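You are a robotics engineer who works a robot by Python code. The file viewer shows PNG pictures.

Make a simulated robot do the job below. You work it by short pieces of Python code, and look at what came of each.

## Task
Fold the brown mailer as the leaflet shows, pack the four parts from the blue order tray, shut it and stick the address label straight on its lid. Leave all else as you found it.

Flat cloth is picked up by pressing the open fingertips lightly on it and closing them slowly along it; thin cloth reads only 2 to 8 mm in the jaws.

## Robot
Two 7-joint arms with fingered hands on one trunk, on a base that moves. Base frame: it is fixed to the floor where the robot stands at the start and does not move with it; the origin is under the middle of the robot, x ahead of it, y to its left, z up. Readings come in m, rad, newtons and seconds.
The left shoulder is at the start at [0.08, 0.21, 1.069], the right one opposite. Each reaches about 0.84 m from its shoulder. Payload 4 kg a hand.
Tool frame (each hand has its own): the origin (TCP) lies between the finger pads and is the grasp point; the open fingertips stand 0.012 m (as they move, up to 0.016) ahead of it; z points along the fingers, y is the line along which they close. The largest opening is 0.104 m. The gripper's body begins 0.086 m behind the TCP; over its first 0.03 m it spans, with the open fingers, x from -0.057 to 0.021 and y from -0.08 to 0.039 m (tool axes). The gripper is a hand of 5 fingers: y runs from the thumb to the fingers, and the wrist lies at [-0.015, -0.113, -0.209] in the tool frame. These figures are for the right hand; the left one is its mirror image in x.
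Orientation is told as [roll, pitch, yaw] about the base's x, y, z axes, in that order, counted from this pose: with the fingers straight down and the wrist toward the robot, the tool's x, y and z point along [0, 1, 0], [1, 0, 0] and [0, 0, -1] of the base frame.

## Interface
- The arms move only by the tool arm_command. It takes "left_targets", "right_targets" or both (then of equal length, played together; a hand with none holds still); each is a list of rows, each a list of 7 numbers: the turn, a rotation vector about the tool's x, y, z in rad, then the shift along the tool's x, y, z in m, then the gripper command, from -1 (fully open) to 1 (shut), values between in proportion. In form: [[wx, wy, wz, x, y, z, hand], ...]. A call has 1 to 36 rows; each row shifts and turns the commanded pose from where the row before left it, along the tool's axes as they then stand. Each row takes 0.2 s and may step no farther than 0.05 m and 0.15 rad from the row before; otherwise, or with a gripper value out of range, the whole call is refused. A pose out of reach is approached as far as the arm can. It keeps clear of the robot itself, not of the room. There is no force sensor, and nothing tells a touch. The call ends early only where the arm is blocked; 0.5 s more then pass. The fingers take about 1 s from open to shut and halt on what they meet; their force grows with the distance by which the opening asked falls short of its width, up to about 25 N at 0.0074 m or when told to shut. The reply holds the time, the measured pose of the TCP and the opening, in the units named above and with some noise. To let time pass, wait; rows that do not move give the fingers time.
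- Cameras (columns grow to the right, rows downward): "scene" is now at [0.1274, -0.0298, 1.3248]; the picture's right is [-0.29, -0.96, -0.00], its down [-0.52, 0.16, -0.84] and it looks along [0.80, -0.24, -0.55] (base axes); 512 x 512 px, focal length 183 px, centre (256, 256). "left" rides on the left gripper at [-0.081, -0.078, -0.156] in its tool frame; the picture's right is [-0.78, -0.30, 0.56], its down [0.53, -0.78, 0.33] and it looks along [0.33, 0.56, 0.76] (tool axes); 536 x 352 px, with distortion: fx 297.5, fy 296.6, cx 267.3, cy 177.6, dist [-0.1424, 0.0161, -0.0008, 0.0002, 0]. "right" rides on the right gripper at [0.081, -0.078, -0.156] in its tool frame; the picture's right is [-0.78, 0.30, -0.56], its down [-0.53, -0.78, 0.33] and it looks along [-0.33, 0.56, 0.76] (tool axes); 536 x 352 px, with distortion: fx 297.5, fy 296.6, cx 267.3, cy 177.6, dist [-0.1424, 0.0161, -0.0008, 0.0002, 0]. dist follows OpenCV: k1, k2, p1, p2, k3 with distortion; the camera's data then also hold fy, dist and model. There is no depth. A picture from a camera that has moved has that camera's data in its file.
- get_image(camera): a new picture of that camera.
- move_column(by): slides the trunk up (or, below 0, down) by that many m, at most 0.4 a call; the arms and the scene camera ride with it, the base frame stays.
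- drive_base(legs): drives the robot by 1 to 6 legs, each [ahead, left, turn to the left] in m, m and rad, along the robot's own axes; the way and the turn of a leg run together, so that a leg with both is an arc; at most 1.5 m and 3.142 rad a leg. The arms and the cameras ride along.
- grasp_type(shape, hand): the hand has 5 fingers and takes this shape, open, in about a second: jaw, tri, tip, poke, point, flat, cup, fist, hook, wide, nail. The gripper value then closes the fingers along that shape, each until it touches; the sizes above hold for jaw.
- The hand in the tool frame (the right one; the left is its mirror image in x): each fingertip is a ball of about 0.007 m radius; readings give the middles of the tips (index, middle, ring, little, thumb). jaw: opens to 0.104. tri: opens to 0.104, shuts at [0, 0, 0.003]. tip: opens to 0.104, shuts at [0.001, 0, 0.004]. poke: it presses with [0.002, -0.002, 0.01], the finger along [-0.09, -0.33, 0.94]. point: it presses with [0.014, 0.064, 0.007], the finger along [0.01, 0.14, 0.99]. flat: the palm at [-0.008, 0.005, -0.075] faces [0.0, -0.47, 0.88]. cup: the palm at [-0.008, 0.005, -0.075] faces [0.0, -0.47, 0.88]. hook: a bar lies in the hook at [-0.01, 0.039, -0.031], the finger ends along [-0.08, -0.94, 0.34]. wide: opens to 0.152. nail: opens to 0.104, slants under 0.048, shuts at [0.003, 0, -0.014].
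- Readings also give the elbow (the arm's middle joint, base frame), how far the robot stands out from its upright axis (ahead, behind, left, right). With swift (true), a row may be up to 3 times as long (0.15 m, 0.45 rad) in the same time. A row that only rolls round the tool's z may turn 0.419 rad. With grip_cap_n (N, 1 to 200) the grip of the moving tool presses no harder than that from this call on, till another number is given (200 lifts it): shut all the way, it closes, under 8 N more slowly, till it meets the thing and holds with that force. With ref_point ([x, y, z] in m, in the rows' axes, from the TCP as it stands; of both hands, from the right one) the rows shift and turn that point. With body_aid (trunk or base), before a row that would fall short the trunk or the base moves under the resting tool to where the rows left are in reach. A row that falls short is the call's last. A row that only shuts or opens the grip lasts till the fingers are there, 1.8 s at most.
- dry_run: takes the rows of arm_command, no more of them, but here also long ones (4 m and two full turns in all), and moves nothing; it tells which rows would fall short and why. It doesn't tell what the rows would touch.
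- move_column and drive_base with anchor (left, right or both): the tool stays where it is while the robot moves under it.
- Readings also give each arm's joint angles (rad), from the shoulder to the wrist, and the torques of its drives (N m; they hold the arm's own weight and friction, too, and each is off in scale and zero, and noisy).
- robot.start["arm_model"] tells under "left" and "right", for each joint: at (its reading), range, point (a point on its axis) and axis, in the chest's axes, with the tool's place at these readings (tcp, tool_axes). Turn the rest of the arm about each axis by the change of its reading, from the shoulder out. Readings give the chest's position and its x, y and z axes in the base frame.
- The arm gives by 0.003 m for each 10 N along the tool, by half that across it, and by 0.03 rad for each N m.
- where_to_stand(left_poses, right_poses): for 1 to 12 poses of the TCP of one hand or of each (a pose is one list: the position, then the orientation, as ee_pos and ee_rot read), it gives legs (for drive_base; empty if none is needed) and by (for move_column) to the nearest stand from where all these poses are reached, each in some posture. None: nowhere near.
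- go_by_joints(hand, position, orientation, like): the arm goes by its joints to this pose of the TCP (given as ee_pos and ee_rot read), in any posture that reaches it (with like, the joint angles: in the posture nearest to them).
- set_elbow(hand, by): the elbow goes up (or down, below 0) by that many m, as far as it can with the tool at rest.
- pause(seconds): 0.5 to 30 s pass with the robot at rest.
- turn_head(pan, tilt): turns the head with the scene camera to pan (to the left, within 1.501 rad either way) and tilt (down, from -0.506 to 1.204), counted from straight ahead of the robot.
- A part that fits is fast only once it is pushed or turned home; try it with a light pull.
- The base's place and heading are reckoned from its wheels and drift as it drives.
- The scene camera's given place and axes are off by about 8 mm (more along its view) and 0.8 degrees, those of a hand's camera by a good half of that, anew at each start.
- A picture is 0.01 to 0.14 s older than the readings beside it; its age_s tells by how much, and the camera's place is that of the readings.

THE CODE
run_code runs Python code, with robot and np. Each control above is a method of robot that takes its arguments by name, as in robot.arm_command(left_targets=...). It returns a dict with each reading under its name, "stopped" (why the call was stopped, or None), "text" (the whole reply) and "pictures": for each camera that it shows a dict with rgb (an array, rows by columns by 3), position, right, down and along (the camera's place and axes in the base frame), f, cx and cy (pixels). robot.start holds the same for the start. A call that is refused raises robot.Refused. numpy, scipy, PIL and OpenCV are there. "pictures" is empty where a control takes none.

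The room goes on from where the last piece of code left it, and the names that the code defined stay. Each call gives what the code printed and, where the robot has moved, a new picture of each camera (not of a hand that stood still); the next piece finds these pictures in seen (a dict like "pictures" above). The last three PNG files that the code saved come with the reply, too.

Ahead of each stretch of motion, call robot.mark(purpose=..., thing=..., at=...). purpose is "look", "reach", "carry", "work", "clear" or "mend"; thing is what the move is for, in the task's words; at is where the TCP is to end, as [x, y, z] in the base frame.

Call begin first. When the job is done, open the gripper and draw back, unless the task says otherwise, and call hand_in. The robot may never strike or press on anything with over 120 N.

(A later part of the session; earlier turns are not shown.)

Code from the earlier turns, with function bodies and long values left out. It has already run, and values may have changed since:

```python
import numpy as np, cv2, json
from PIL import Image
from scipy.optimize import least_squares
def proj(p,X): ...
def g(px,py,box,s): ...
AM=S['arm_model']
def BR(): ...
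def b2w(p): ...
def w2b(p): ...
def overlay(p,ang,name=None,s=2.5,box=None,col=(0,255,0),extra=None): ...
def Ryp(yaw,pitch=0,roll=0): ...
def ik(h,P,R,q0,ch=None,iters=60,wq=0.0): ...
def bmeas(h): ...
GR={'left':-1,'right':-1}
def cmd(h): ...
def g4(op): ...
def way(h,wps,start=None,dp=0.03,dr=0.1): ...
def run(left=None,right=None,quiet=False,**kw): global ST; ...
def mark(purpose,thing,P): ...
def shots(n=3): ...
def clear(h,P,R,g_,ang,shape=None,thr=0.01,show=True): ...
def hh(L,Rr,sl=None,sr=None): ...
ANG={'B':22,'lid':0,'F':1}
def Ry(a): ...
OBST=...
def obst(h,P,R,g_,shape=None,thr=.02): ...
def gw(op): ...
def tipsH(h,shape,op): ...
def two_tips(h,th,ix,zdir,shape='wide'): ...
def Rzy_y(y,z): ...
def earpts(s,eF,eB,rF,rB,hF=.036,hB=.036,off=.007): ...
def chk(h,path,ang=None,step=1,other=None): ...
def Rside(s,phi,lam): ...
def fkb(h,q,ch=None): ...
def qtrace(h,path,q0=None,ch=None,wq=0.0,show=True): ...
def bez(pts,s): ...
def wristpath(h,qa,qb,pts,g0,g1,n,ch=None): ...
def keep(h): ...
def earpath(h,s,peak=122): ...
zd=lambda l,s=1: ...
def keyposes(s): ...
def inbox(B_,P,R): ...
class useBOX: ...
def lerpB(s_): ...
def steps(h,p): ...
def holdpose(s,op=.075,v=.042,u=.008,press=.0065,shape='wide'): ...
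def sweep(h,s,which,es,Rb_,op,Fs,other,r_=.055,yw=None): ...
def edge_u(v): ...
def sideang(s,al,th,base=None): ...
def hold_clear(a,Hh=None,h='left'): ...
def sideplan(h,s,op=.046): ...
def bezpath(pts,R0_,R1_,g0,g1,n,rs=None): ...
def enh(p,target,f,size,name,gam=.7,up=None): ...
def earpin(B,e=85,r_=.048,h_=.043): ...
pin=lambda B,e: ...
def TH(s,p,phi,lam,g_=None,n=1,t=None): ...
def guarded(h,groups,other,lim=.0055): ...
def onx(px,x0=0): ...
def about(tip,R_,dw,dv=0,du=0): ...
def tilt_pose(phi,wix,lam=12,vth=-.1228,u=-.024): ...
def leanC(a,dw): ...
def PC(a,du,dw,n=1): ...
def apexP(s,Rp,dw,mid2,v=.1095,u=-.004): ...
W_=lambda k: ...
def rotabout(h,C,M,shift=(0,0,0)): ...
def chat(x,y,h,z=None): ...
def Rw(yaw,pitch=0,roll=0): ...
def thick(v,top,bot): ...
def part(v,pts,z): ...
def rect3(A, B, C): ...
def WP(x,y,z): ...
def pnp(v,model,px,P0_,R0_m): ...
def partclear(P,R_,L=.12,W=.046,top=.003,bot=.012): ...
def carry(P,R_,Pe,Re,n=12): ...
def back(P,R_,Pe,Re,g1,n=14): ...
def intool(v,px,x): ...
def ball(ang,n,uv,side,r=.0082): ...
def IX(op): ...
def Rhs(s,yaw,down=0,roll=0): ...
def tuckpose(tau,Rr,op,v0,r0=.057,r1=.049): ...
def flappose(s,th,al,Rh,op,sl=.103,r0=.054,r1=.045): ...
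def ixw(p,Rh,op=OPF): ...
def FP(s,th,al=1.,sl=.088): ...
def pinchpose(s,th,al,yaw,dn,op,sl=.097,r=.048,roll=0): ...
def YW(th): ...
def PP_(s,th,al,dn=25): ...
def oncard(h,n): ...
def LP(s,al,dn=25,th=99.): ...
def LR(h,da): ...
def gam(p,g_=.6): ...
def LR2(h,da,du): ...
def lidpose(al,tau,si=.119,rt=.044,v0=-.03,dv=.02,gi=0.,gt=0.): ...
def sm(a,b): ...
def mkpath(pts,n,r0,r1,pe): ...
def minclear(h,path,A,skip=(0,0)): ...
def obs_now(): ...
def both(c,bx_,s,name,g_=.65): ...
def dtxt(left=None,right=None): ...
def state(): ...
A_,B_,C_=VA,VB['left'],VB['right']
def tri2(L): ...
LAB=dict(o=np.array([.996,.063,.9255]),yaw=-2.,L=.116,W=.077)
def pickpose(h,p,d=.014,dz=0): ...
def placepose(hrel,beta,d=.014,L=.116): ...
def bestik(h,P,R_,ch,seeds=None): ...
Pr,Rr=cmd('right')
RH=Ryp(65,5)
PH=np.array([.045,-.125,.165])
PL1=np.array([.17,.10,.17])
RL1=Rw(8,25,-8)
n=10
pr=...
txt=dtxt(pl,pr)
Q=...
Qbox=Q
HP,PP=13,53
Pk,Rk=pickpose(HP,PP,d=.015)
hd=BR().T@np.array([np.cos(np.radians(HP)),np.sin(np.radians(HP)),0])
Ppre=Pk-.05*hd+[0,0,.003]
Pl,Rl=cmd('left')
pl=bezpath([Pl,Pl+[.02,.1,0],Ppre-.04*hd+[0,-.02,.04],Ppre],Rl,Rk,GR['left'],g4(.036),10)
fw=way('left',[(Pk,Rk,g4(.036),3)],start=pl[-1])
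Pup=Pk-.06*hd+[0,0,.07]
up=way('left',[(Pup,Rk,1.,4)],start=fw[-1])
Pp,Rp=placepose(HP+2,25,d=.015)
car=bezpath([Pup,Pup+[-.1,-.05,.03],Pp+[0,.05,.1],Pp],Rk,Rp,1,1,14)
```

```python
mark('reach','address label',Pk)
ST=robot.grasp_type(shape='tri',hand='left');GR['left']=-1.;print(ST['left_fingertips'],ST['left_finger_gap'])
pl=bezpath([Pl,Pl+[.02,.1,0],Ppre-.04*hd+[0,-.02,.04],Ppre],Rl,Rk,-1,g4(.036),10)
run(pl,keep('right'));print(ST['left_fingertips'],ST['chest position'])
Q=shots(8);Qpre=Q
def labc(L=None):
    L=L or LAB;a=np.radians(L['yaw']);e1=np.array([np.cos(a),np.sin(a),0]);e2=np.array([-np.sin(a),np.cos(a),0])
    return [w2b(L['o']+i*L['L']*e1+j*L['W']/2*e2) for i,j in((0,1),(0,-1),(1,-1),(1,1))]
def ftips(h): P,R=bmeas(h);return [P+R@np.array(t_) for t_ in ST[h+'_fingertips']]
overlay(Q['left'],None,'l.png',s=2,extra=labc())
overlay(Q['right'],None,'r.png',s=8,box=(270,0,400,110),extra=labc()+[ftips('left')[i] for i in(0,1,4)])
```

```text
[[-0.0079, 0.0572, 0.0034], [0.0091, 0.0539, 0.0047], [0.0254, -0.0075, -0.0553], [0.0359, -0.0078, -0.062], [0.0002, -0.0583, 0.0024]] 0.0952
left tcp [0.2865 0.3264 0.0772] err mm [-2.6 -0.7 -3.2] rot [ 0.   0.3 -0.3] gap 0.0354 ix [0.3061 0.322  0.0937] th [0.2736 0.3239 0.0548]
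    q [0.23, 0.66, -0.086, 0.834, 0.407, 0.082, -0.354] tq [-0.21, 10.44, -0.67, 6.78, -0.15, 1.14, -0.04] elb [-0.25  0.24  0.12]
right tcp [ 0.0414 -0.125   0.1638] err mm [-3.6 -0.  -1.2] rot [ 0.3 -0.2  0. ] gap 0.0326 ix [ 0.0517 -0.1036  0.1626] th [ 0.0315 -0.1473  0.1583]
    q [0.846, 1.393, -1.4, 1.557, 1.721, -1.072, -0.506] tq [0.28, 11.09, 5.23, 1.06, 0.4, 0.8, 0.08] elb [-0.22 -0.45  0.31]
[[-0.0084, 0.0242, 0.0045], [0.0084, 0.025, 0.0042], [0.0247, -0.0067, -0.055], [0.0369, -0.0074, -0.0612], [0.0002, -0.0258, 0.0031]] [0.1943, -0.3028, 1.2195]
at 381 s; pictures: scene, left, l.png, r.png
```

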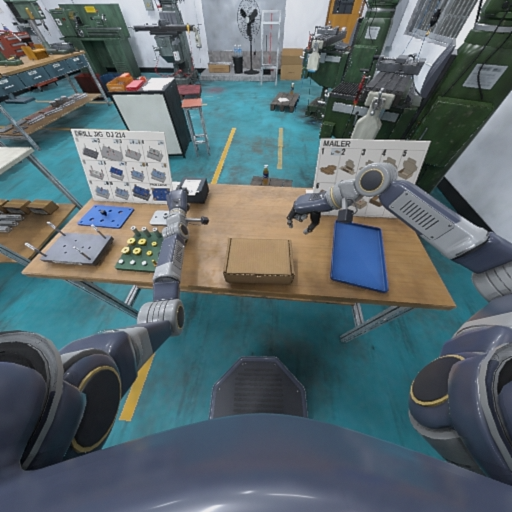

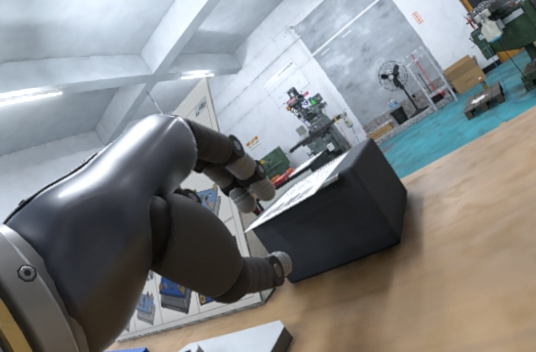

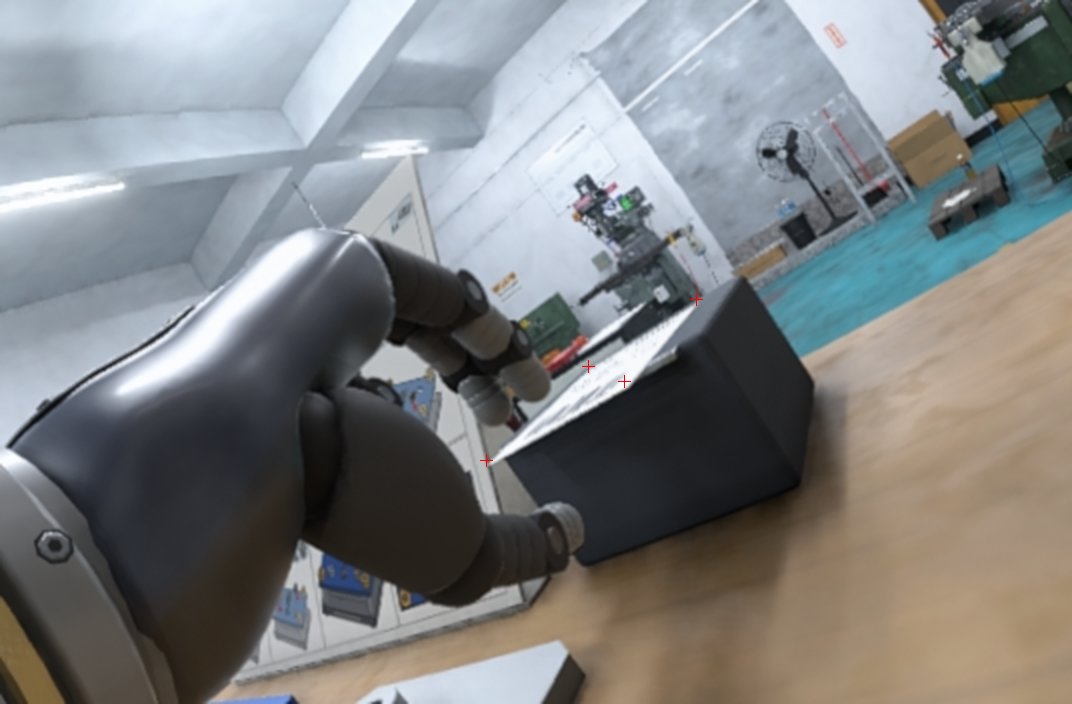

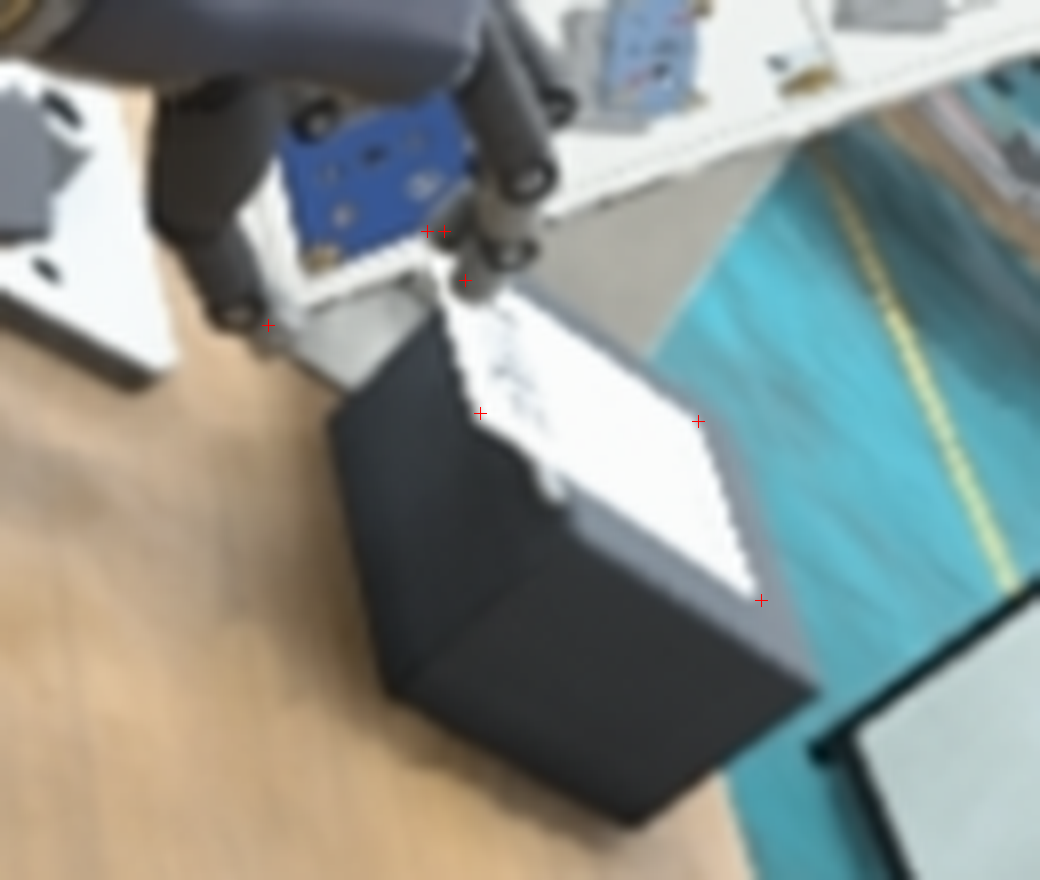

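```python
b6=(235,130,385,250)
overlay(Q['left'],None,'l.png',s=8,box=b6,extra=labc())
```

```text
at 381 s; pictures: l.png
```

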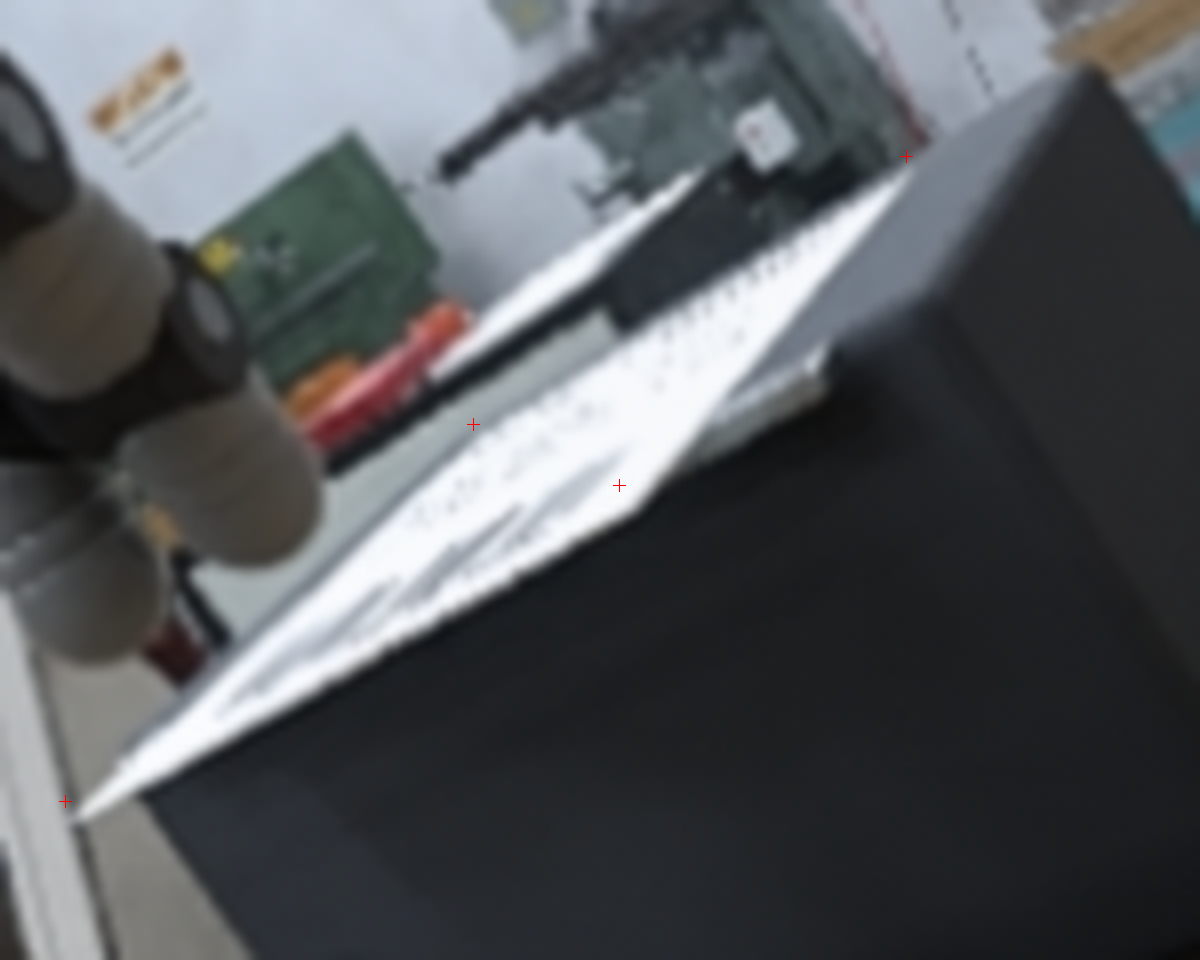

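```python
b7=(270,0,400,110)
LO=[(Q['left'],g(70,823,b6,8),0),(Q['left'],g(640,507,b6,8),1),(Q['left'],g(915,168,b6,8),2),(Q['left'],g(480,432,b6,8),3),
(Q['right'],g(480,420,b7,8),1),(Q['right'],g(757,600,b7,8),2),(Q['right'],g(695,422,b7,8),3),
(A_,(285,552),0),(A_,(740,601),1),(A_,(787,243),2),(A_,(412,212),3),(B_,(542,438),1),(B_,(730,275),2),(C_,(263,357),0),(C_,(470,457),1),(C_,(738,290),2),(C_,(530,207),3)]
def flab(x):
    L=dict(o=x[:3],yaw=x[3],L=x[4],W=x[5]);cs=labc(L)
    return np.concatenate([(proj(p,b2w(cs[i]))[0]-np.array(px))/p['f']*297 for p,px,i in LO])
s_=least_squares(flab,np.r_[LAB['o'],LAB['yaw'],LAB['L'],LAB['W']],x_scale=[1e-3,1e-3,1e-3,.5,1e-3,1e-3]);print(np.round(s_.x,4),np.round(s_.fun,1))
LAB.update(o=s_.x[:3],yaw=s_.x[3],L=s_.x[4],W=s_.x[5])
```

```text
[ 0.9972  0.0638  0.9235 -1.7481  0.1171  0.0776] [ 0.5 -1.  -1.  -0.8 -0.4 -0.  -0.2  0.4 -0.2 -0.1  0.5  0.7  0.3  0.4
 -0.8  1.  -0.5  0.6 -0.8  0.6 -0.5  0.7  0.3 -0.4  1.3 -0.1 -0.3  0.4
  1.1  0.5  0.7  0.4  0.3  0.8]
at 381 s; pictures: none, as the robot has not moved
```

```python
Pk,Rk=pickpose(HP,PP,d=.0145);Pkc=Pk+np.array([.002,.0005,.002])
fw=way('left',[(Pkc,Rk,g4(.022),4)])
print(dtxt(fw,keep('right')))
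run(fw,keep('right'));print('target',np.round(Pk,4))
Q=shots(4)
overlay(Q['left'],None,'l.png',s=6,box=(200,130,400,300),extra=labc())
overlay(Q['right'],None,'r.png',s=8,box=(270,0,400,110),extra=labc()+[ftips('left')[i] for i in(0,1,4)])
```

```text
every row is in reach left  
left tcp [0.3391 0.3367 0.0751] err mm [-1.6 -2.4 -2.3] rot [ 0.1  0.2 -0.3] gap 0.0209 ix [0.3504 0.3304 0.085 ] th [0.3343 0.3342 0.0667]
    q [0.248, 0.934, -0.269, 0.379, 0.405, 0.272, -0.176] tq [0.33, 12.42, -0.5, 6.31, -0.07, 1.31, -0.04] elb [-0.19  0.26  0.18]
right tcp [ 0.0413 -0.1253  0.1644] err mm [-3.7 -0.3 -0.6] rot [ 0.3 -0.2  0. ] gap 0.0326 ix [ 0.0516 -0.1039  0.1632] th [ 0.0314 -0.1476  0.1588]
    q [0.848, 1.393, -1.398, 1.557, 1.721, -1.072, -0.504] tq [-0.24, 11.13, 5.24, 0.73, 0.42, 0.78, 0.03] elb [-0.22 -0.45  0.31]
target [0.3387 0.3386 0.0754]
at 383 s; pictures: scene, left, l.png, r.png
```

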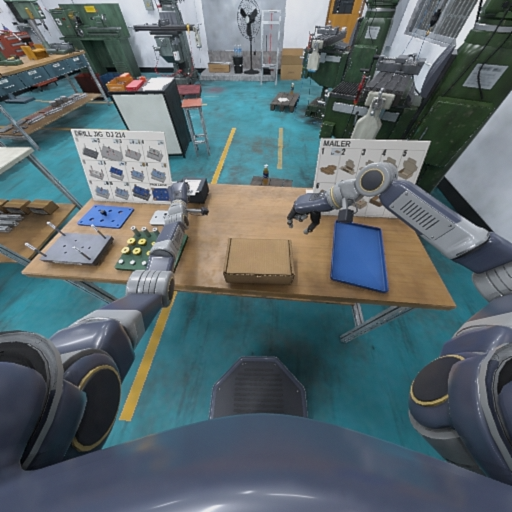

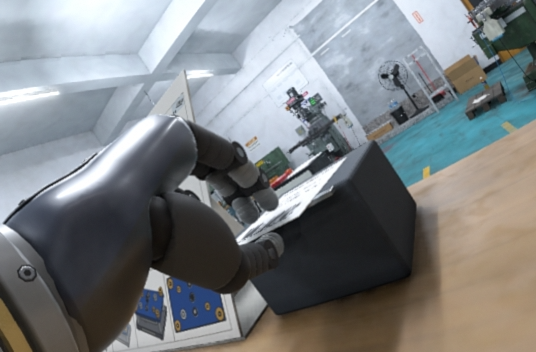

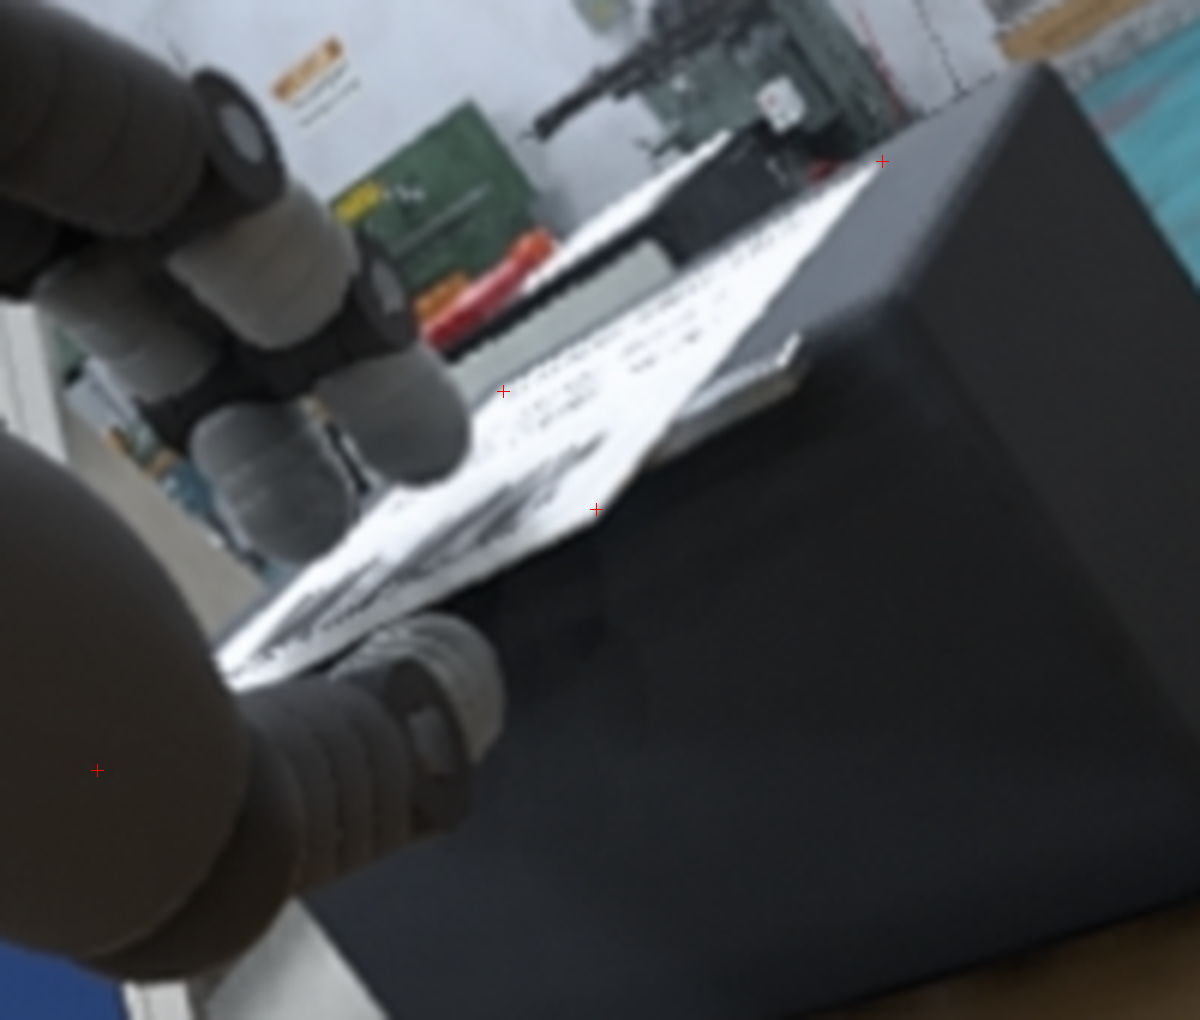

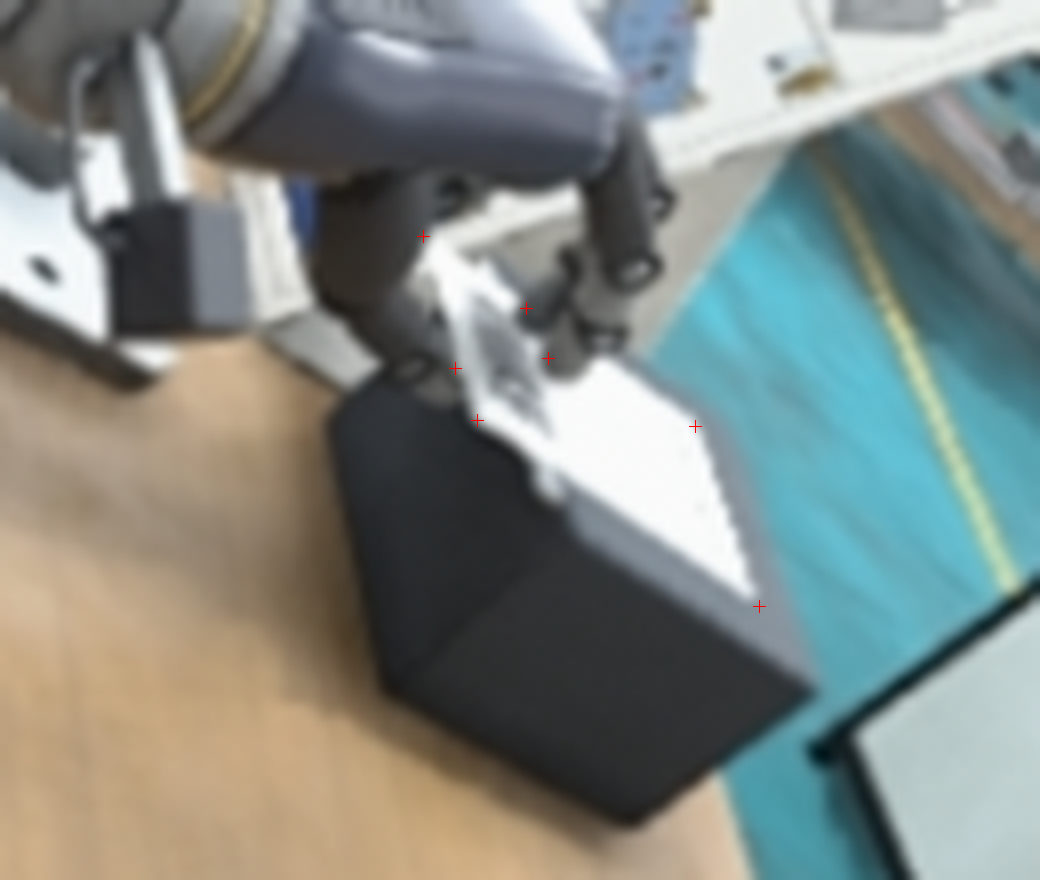

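```python
print(ST['left_fingertips'])
Pc,Rc=cmd('left')
run([(Pc,Rc,1.)],keep('right'),grip_cap_n=10);print(ST['left_fingertips'])
Q=shots(4)
overlay(Q['left'],None,'l.png',s=6,box=(200,130,400,300),extra=labc())
overlay(Q['right'],None,'r.png',s=8,box=(270,0,400,110),extra=labc()+[ftips('left')[i] for i in(0,1,4)])
```

```text
[[-0.0085, 0.0137, 0.0018], [0.0091, 0.0144, 0.0014], [0.0259, -0.0067, -0.0576], [0.0365, -0.0075, -0.0639], [-0.0015, -0.0099, 0.0009]]
left tcp [0.3404 0.3371 0.0771] err mm [-0.4 -2.  -0.4] rot [ 0.1 -0.1 -0.3] gap 0.0063 ix [0.3492 0.3311 0.0794] th [0.335  0.336  0.0667]
    q [0.248, 0.935, -0.269, 0.377, 0.405, 0.279, -0.175] tq [-0.08, 10.73, -1.04, 4.37, -0.22, 0.46, 0.02] elb [-0.19  0.26  0.17]
right tcp [ 0.0414 -0.1254  0.1642] err mm [-3.6 -0.4 -0.8] rot [ 0.3 -0.2  0. ] gap 0.0326 ix [ 0.0517 -0.1039  0.163 ] th [ 0.0315 -0.1477  0.1587]
    q [0.848, 1.393, -1.398, 1.555, 1.721, -1.072, -0.506] tq [0.12, 11.02, 5.05, 0.83, 0.38, 0.81, 0.06] elb [-0.22 -0.45  0.31]
[[-0.0077, 0.0063, 0.0045], [0.0092, 0.0075, 0.0039], [0.0252, -0.0072, -0.0615], [0.0366, -0.0069, -0.0671], [0.0, -0.0116, 0.0019]]
at 385 s; pictures: scene, left, l.png, r.png
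```

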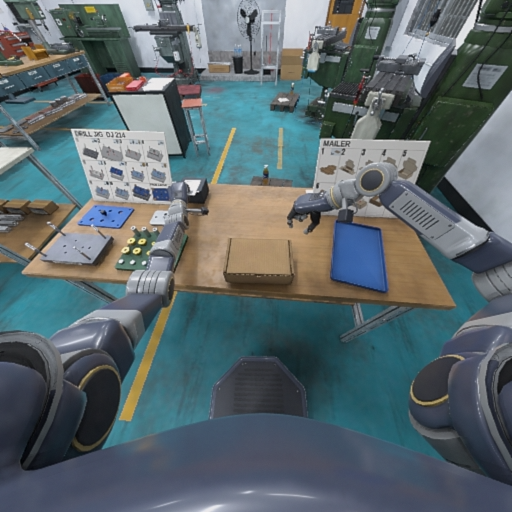

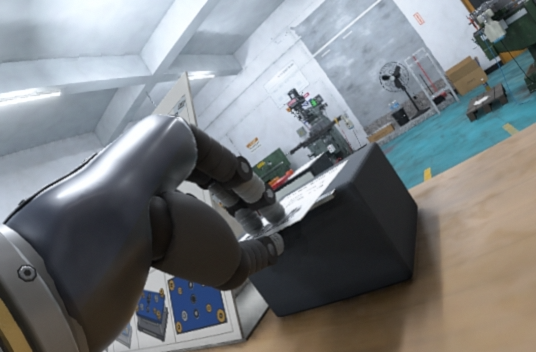

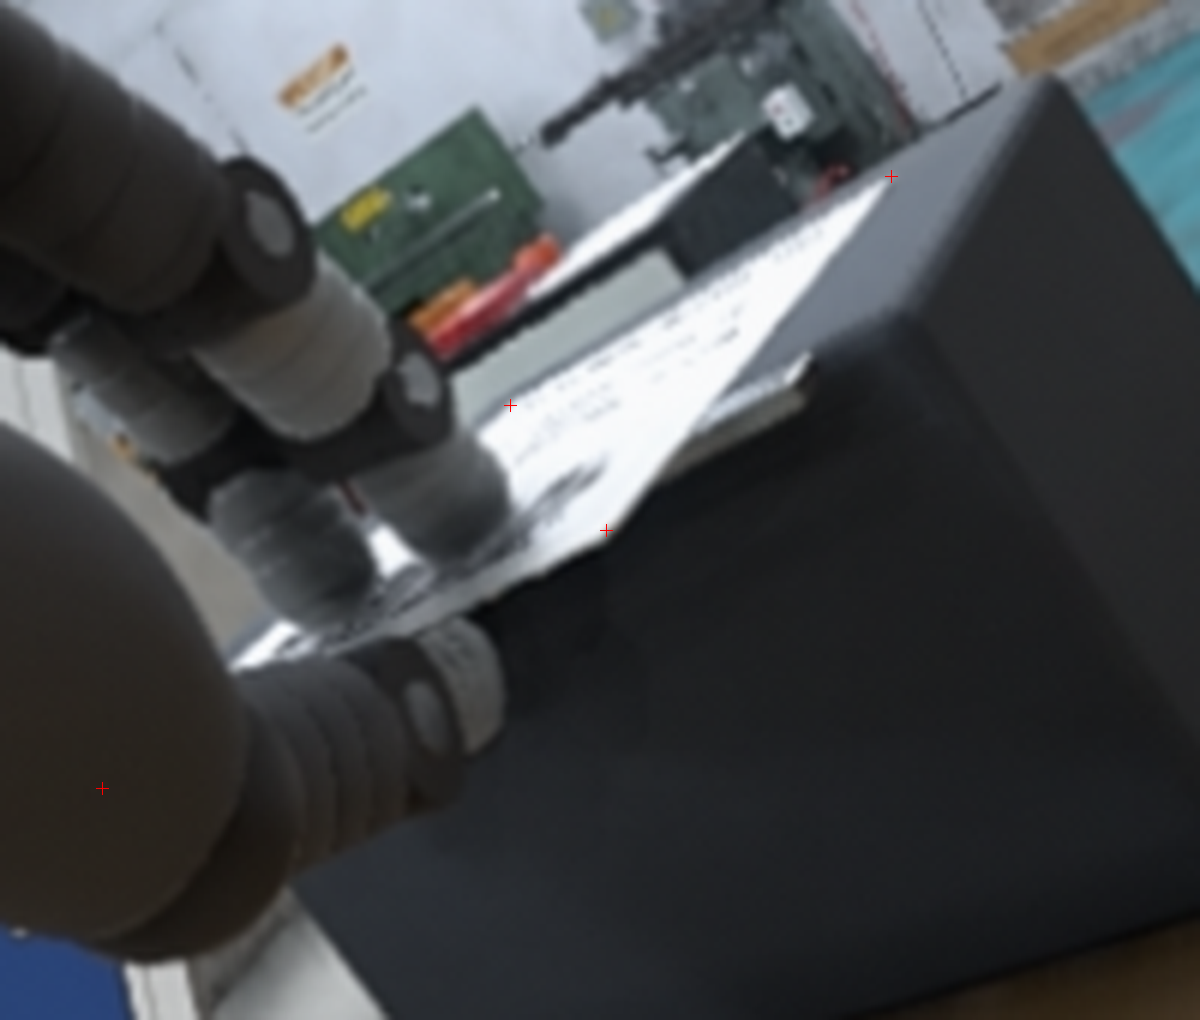

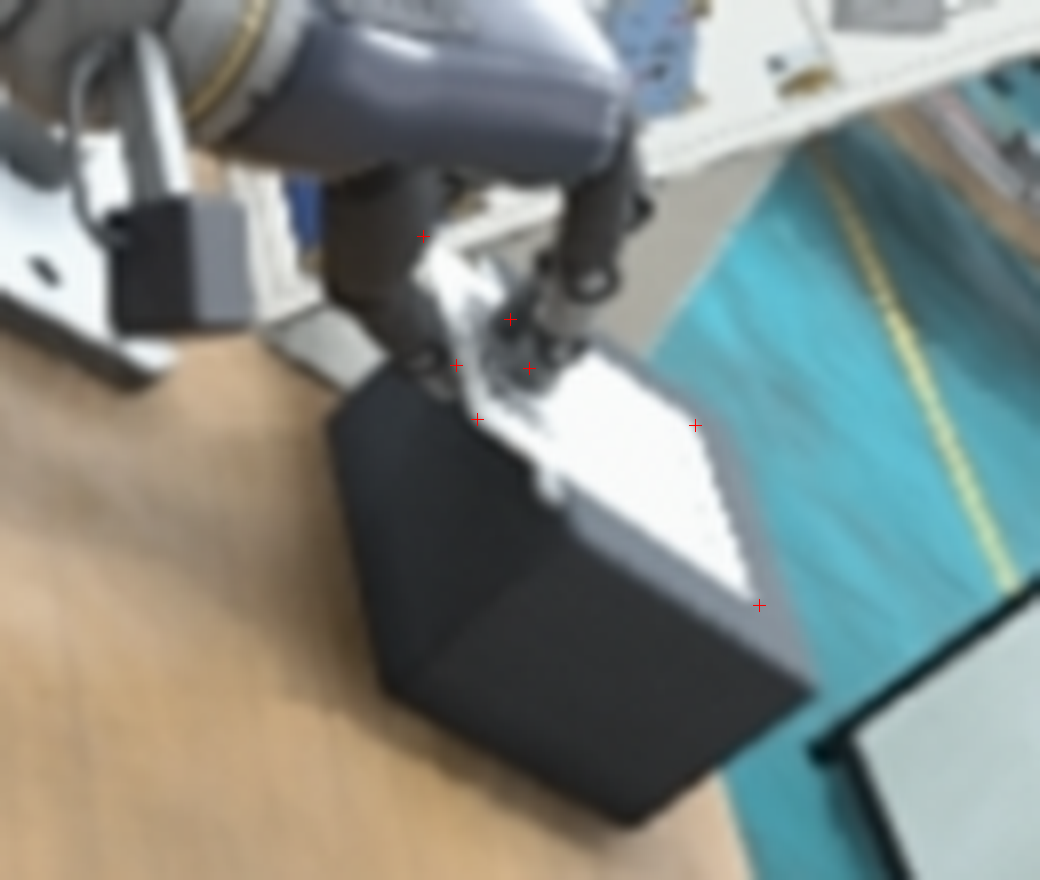

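```python
Pc,Rc=cmd('left');ax=BR().T@np.array([np.cos(np.radians(LAB['yaw'])),np.sin(np.radians(LAB['yaw'])),0])
up=way('left',[(Pc-.002*ax+[0,0,.006],Rc,1.,1),(Pc-.006*ax+[0,0,.015],Rw(HP,PP+1),1.,1),(Pc-.012*ax+[0,0,.027],Rw(HP,PP+3),1.,1),(Pc-.02*ax+[0,0,.04],Rw(HP,PP+5),1.,1)])
print(dtxt(up,keep('right')))
mark('carry','address label',np.array([-.04,0,.115]))
run(up,keep('right'));print(ST['left_fingertips'])
Q=shots(4)
overlay(Q['left'],None,'l.png',s=4,box=(180,110,440,340),extra=labc())
overlay(Q['right'],None,'r.png',s=8,box=(270,0,400,110),extra=labc()+[ftips('left')[i] for i in(0,1,4)])
```

```text
every row is in reach left  
left tcp [0.3209 0.3372 0.116 ] err mm [ 0.2 -2.8 -1.5] rot [-0.2  0.2 -0.3] gap 0.0013 ix [0.3272 0.33   0.1162] th [0.3171 0.3364 0.1073]
    q [0.276, 0.806, -0.213, 0.663, 0.403, 0.204, -0.244] tq [0.58, 11.19, -0.81, 5.94, -0.2, 1.04, -0.01] elb [-0.21  0.26  0.15]
right tcp [ 0.0414 -0.1253  0.1643] err mm [-3.6 -0.3 -0.7] rot [ 0.2 -0.2  0.1] gap 0.0326 ix [ 0.0517 -0.1038  0.1631] th [ 0.0315 -0.1476  0.1588]
    q [0.848, 1.393, -1.398, 1.557, 1.721, -1.073, -0.506] tq [-0.09, 11.0, 5.28, 0.63, 0.37, 0.86, 0.06] elb [-0.22 -0.45  0.31]
[[-0.0083, 0.0026, 0.0038], [0.0096, 0.0035, 0.0029], [0.025, -0.0045, -0.0644], [0.0368, -0.0053, -0.0698], [0.0, -0.0094, 0.0013]]
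at 386 s; pictures: scene, left, l.png, r.png
```

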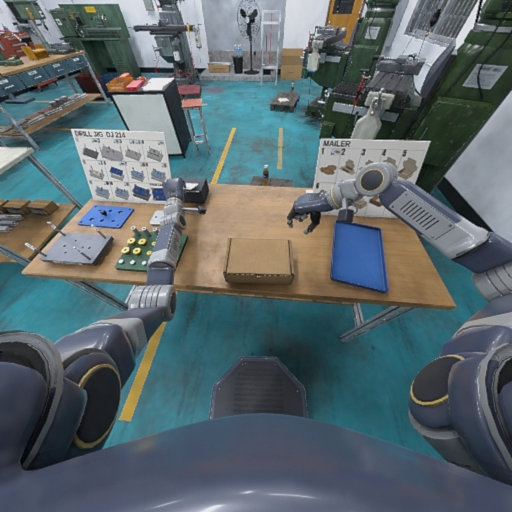

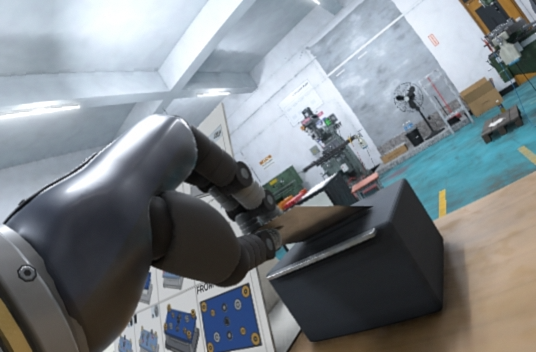

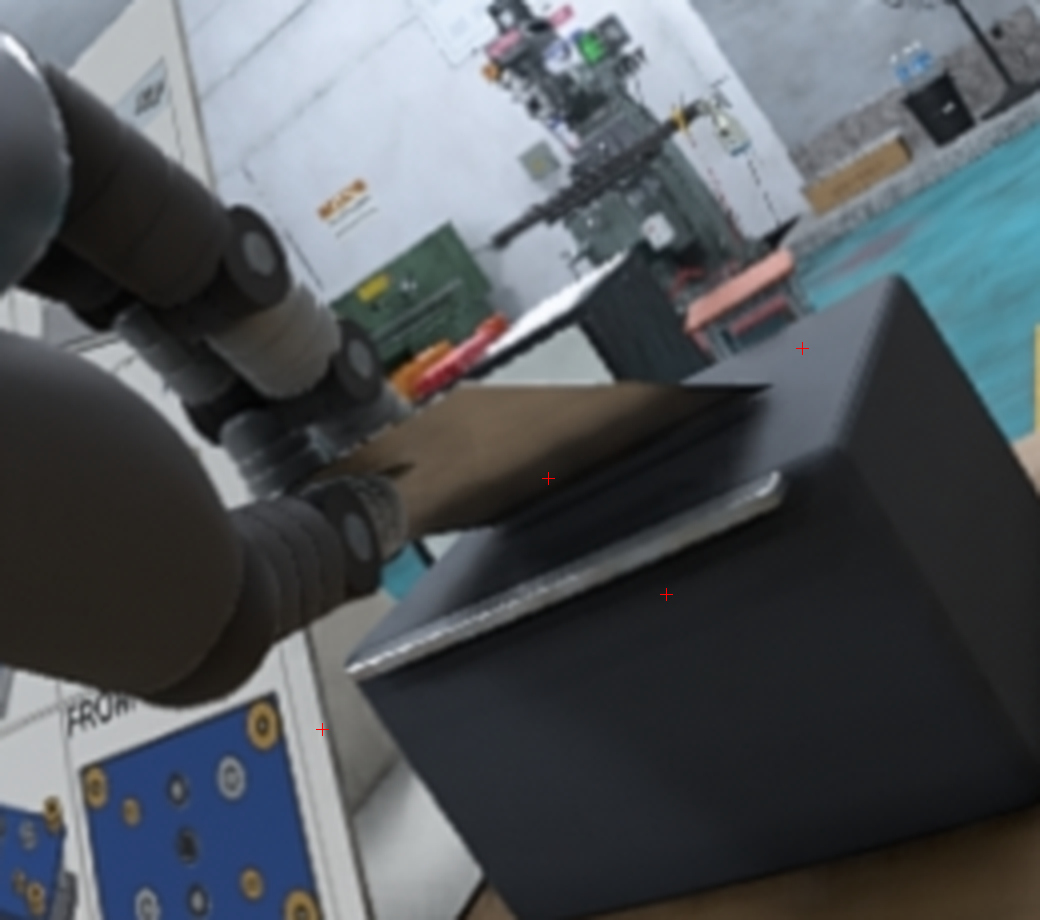

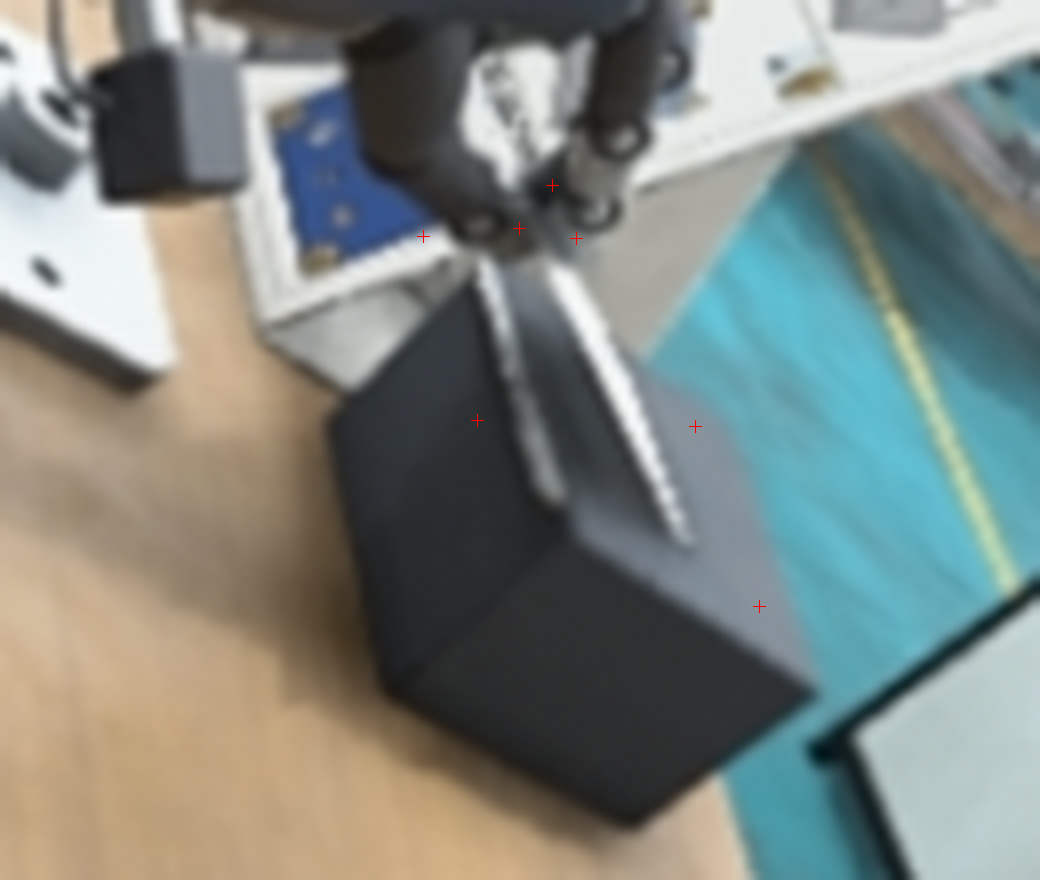

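```python
Pc,Rc=cmd('left')
Rov=Ry(20)@Ryp(HP+2,90);Pov=np.array([-.04,.0,.165])
n=16
car=bezpath([Pc,Pc+[-.01,0,.085],np.array([.2,.26,.23]),np.array([-.04,.08,.2]),Pov],Rc,Rov,1,1,n,rs=lambda s_:min(1,s_/.35))
def labtool(tilt=10,hrel=15,d=.015):
    R_=Ryp(hrel,90).T@Ry(tilt);o=np.array([0,-.003,.003])-d*R_[:,0]
    return o,R_
def labcorners(P,R_,lt):
    o,Rl_=lt;return np.array([P+R_@(o+i*LAB['L']*Rl_[:,0]+j*LAB['W']/2*Rl_[:,1]) for i,j in((0,1),(0,-1),(1,-1),(1,1))])
LT=labtool()
OR=(*bmeas('right'),GR['right'])
for q in car: print(np.round(q[0],3),'far',np.round(labcorners(q[0],q[1],LT)[2:].mean(0),3),obst('left',*q,thr=.03),clear('left',*q,ANG,thr=.03),hh(q,OR))
print(steps('left',car),dtxt(car,keep('right')))
Pp,Rp=placepose(HP+2,12,d=.015);print(dtxt(car+way('left',[(Pp+[0,0,.02],Rp,1.)],start=car[-1]),keep('right')))
```

```text
[0.316 0.338 0.137] far [0.396 0.33  0.069] {} {} 290
[0.306 0.332 0.155] far [0.389 0.327 0.089] {} {} 280
[0.292 0.323 0.169] far [0.377 0.319 0.106] {} {} 266
[0.273 0.31  0.181] far [0.36  0.308 0.121] {} {} 248
[0.25  0.293 0.191] far [0.338 0.293 0.134] {} {} 228
[0.223 0.273 0.197] far [0.313 0.273 0.143] {} {} 206
[0.193 0.249 0.202] far [0.283 0.25  0.147] {} {} 183
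[0.16  0.224 0.205] far [0.25  0.225 0.15 ] {} {} 164
[0.127 0.196 0.205] far [0.217 0.197 0.15 ] {} {} 150
[0.092 0.167 0.203] far [0.183 0.167 0.148] {} {} 146
[0.059 0.136 0.2  ] far [0.149 0.137 0.145] {} {} 151
[0.028 0.106 0.195] far [0.119 0.107 0.14 ] {} {} 164
[0.001 0.076 0.189] far [0.092 0.077 0.134] {} {} 156
[-0.02   0.048  0.182] far [0.07  0.049 0.127] {} {} 140
[-0.035  0.022  0.174] far [0.055 0.023 0.119] {} {} 128
[-0.04   0.     0.165] far [0.05  0.001 0.11 ] {} {} 116
(np.float64(0.045), np.float64(0.043)) every row is in reach left  
every row is in reach left
at 386 s; pictures: scene
```

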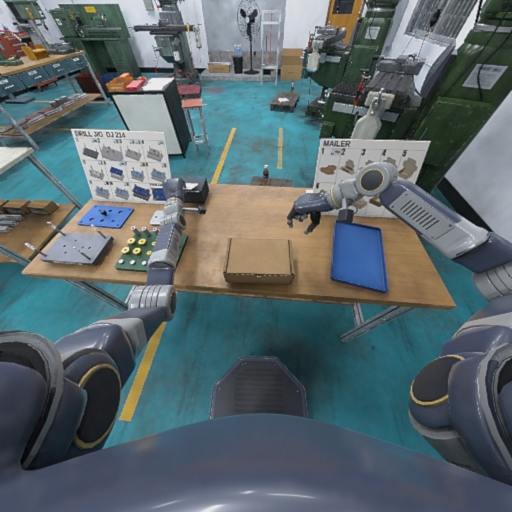

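```python
run(car,keep('right'));print(ST['left_fingertips'])
Q=shots(8);Qov=Q
cs=labcorners(*bmeas('left'),LT)
overlay(gam(Q['left'],.7),None,'l.png',s=2,extra=cs)
overlay(Q['right'],ANG,'r.png',s=3,box=(0,0,330,300),extra=cs)
overlay(Q['scene'],None,'s.png',s=8,box=(200,205,320,320),extra=cs)
```

```text
left tcp [-0.0409  0.0019  0.1692] err mm [-0.9  1.9  4.2] rot [ 0.   0.3 -0.2] gap 0.0001 ix [-0.0356 -0.0048  0.1675] th [-0.0426  0.0019  0.1611]
    q [-1.648, -0.023, 0.571, 1.742, 1.312, 1.251, -1.728] tq [0.43, 2.52, -0.73, 5.57, -1.24, -0.1, 0.05] elb [-0.42  0.22  0.07]
right tcp [ 0.0412 -0.1256  0.1648] err mm [-3.8 -0.6 -0.2] rot [ 0.2 -0.2  0.1] gap 0.0326 ix [ 0.0515 -0.1041  0.1636] th [ 0.0313 -0.1479  0.1592]
    q [0.845, 1.393, -1.398, 1.55, 1.723, -1.073, -0.508] tq [-0.1, 11.28, 5.24, 0.98, 0.43, 0.75, 0.08] elb [-0.22 -0.46  0.31]
[[-0.0079, 0.0003, 0.0037], [0.0096, 0.0035, 0.0029], [0.025, -0.0045, -0.0644], [0.0368, -0.0053, -0.0698], [-0.0003, -0.0082, 0.0012]]
at 390 s; pictures: scene, left, l.png, r.png, s.png
```

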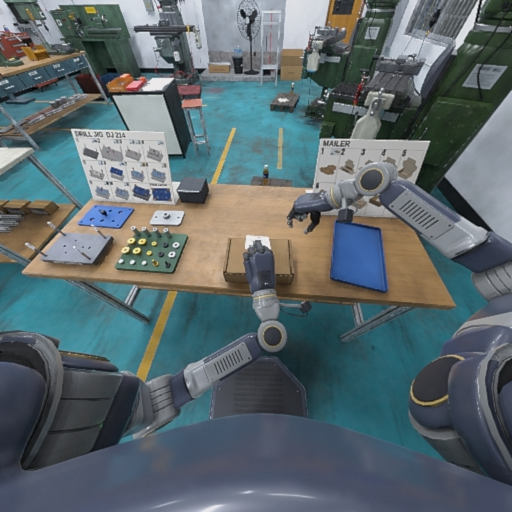

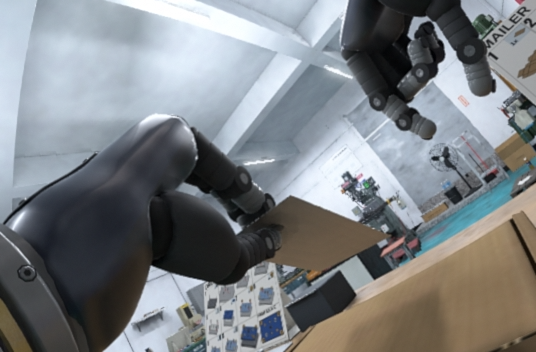

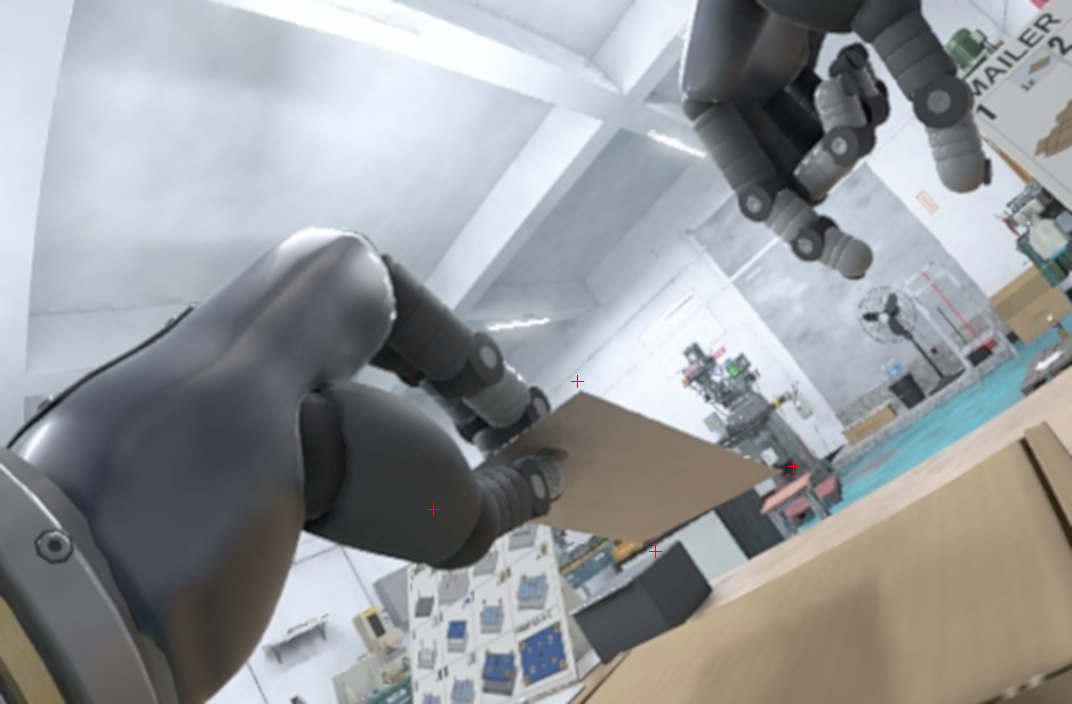

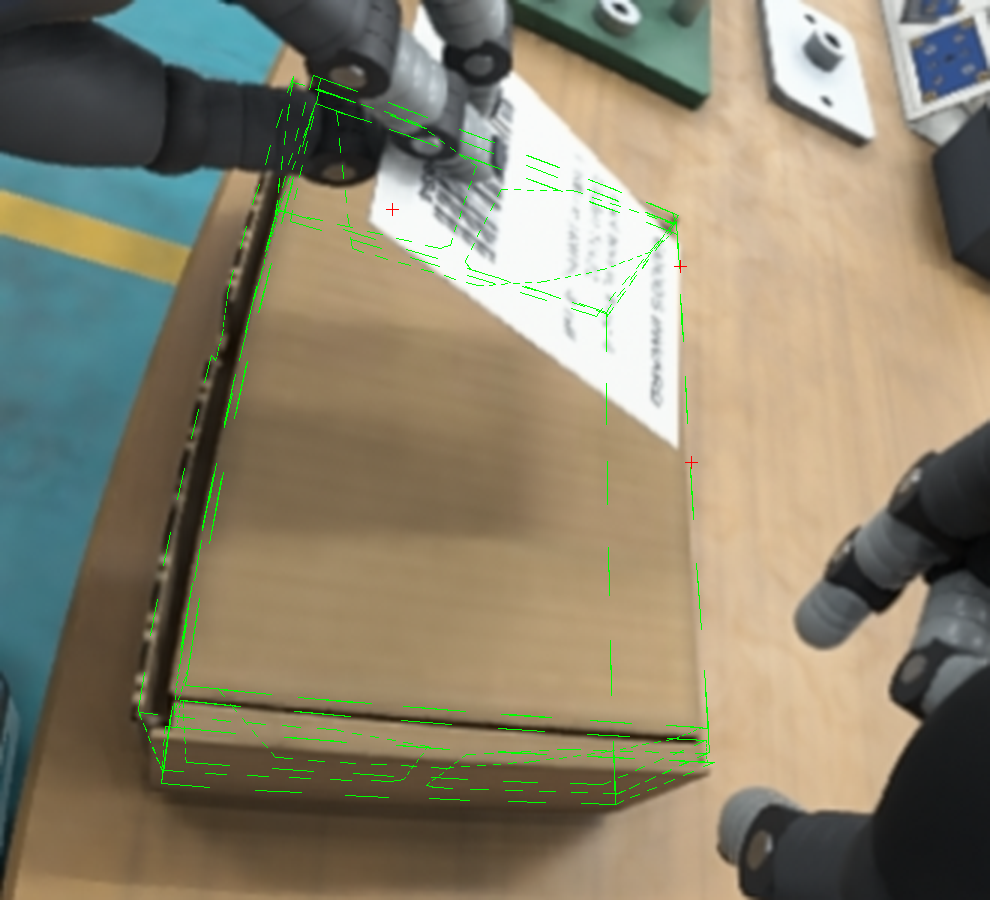

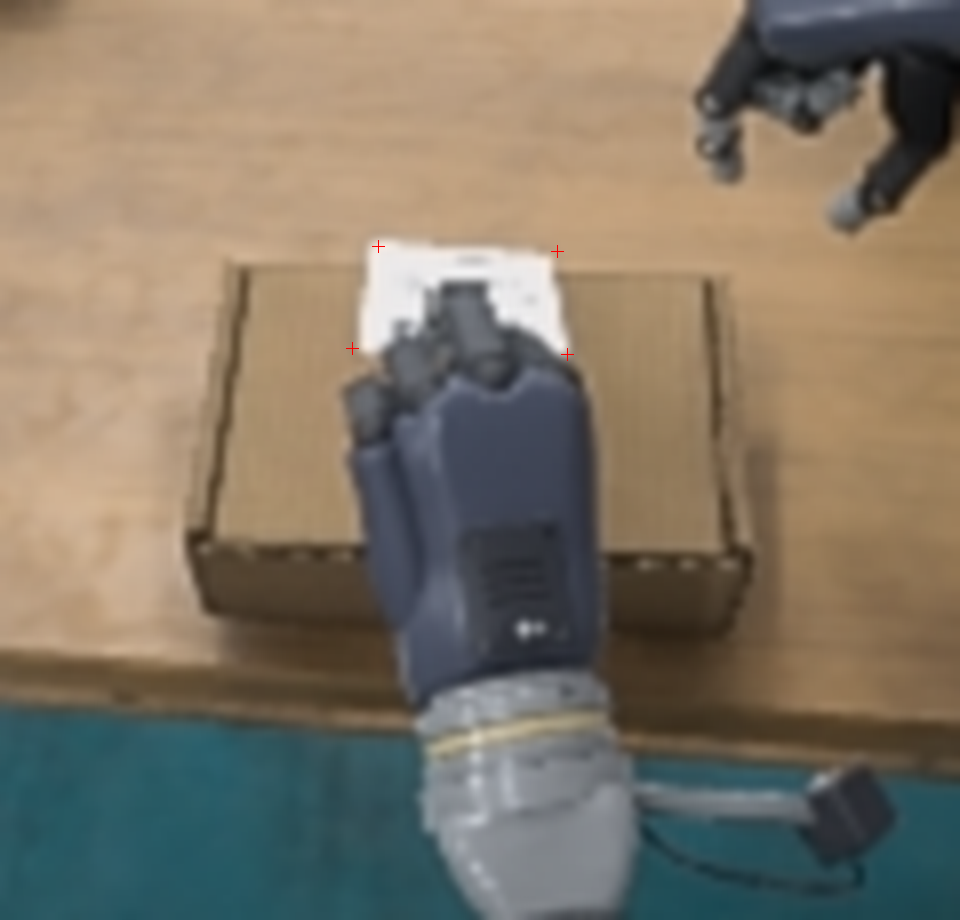

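```python
def ortho(p,w=.0735,ur=(-.1,.1),vr=(-.135,.135),sc=4000,gam_=.8):
    V,U=np.meshgrid(np.arange(vr[1],vr[0],-1/sc),np.arange(ur[1],ur[0],-1/sc));X=np.stack([U,V,np.full_like(U,w)],-1).reshape(-1,3)
    uv=proj(p,b2w(X)).reshape(*U.shape,2).astype(np.float32);im=cv2.remap(p['rgb'],uv[...,0],uv[...,1],cv2.INTER_CUBIC)
    return (255*(im/255.)**gam_).astype(np.uint8),lambda x,y:np.array([ur[1]-y/sc,vr[1]-x/sc])
def ticks(im,ur=(-.1,.1),vr=(-.135,.135),sc=4000):
    im=im.copy()
    for u in np.arange(-.1,.101,.025):
        for v in np.arange(-.125,.126,.025): cv2.drawMarker(im,(int(round((vr[1]-v)*sc)),int(round((ur[1]-u)*sc))),(0,0,255),0,7,1)
    return im
im,f2=ortho(Qbox['right']);Image.fromarray(ticks(im)).save('a.png')
overlay(gam(Q['left'],.7),None,'l.png',s=8,box=(240,185,400,285))
overlay(Q['right'],None,'r.png',s=8,box=(110,0,245,160))
```

```text
at 390 s; pictures: a.png, l.png, r.png
```

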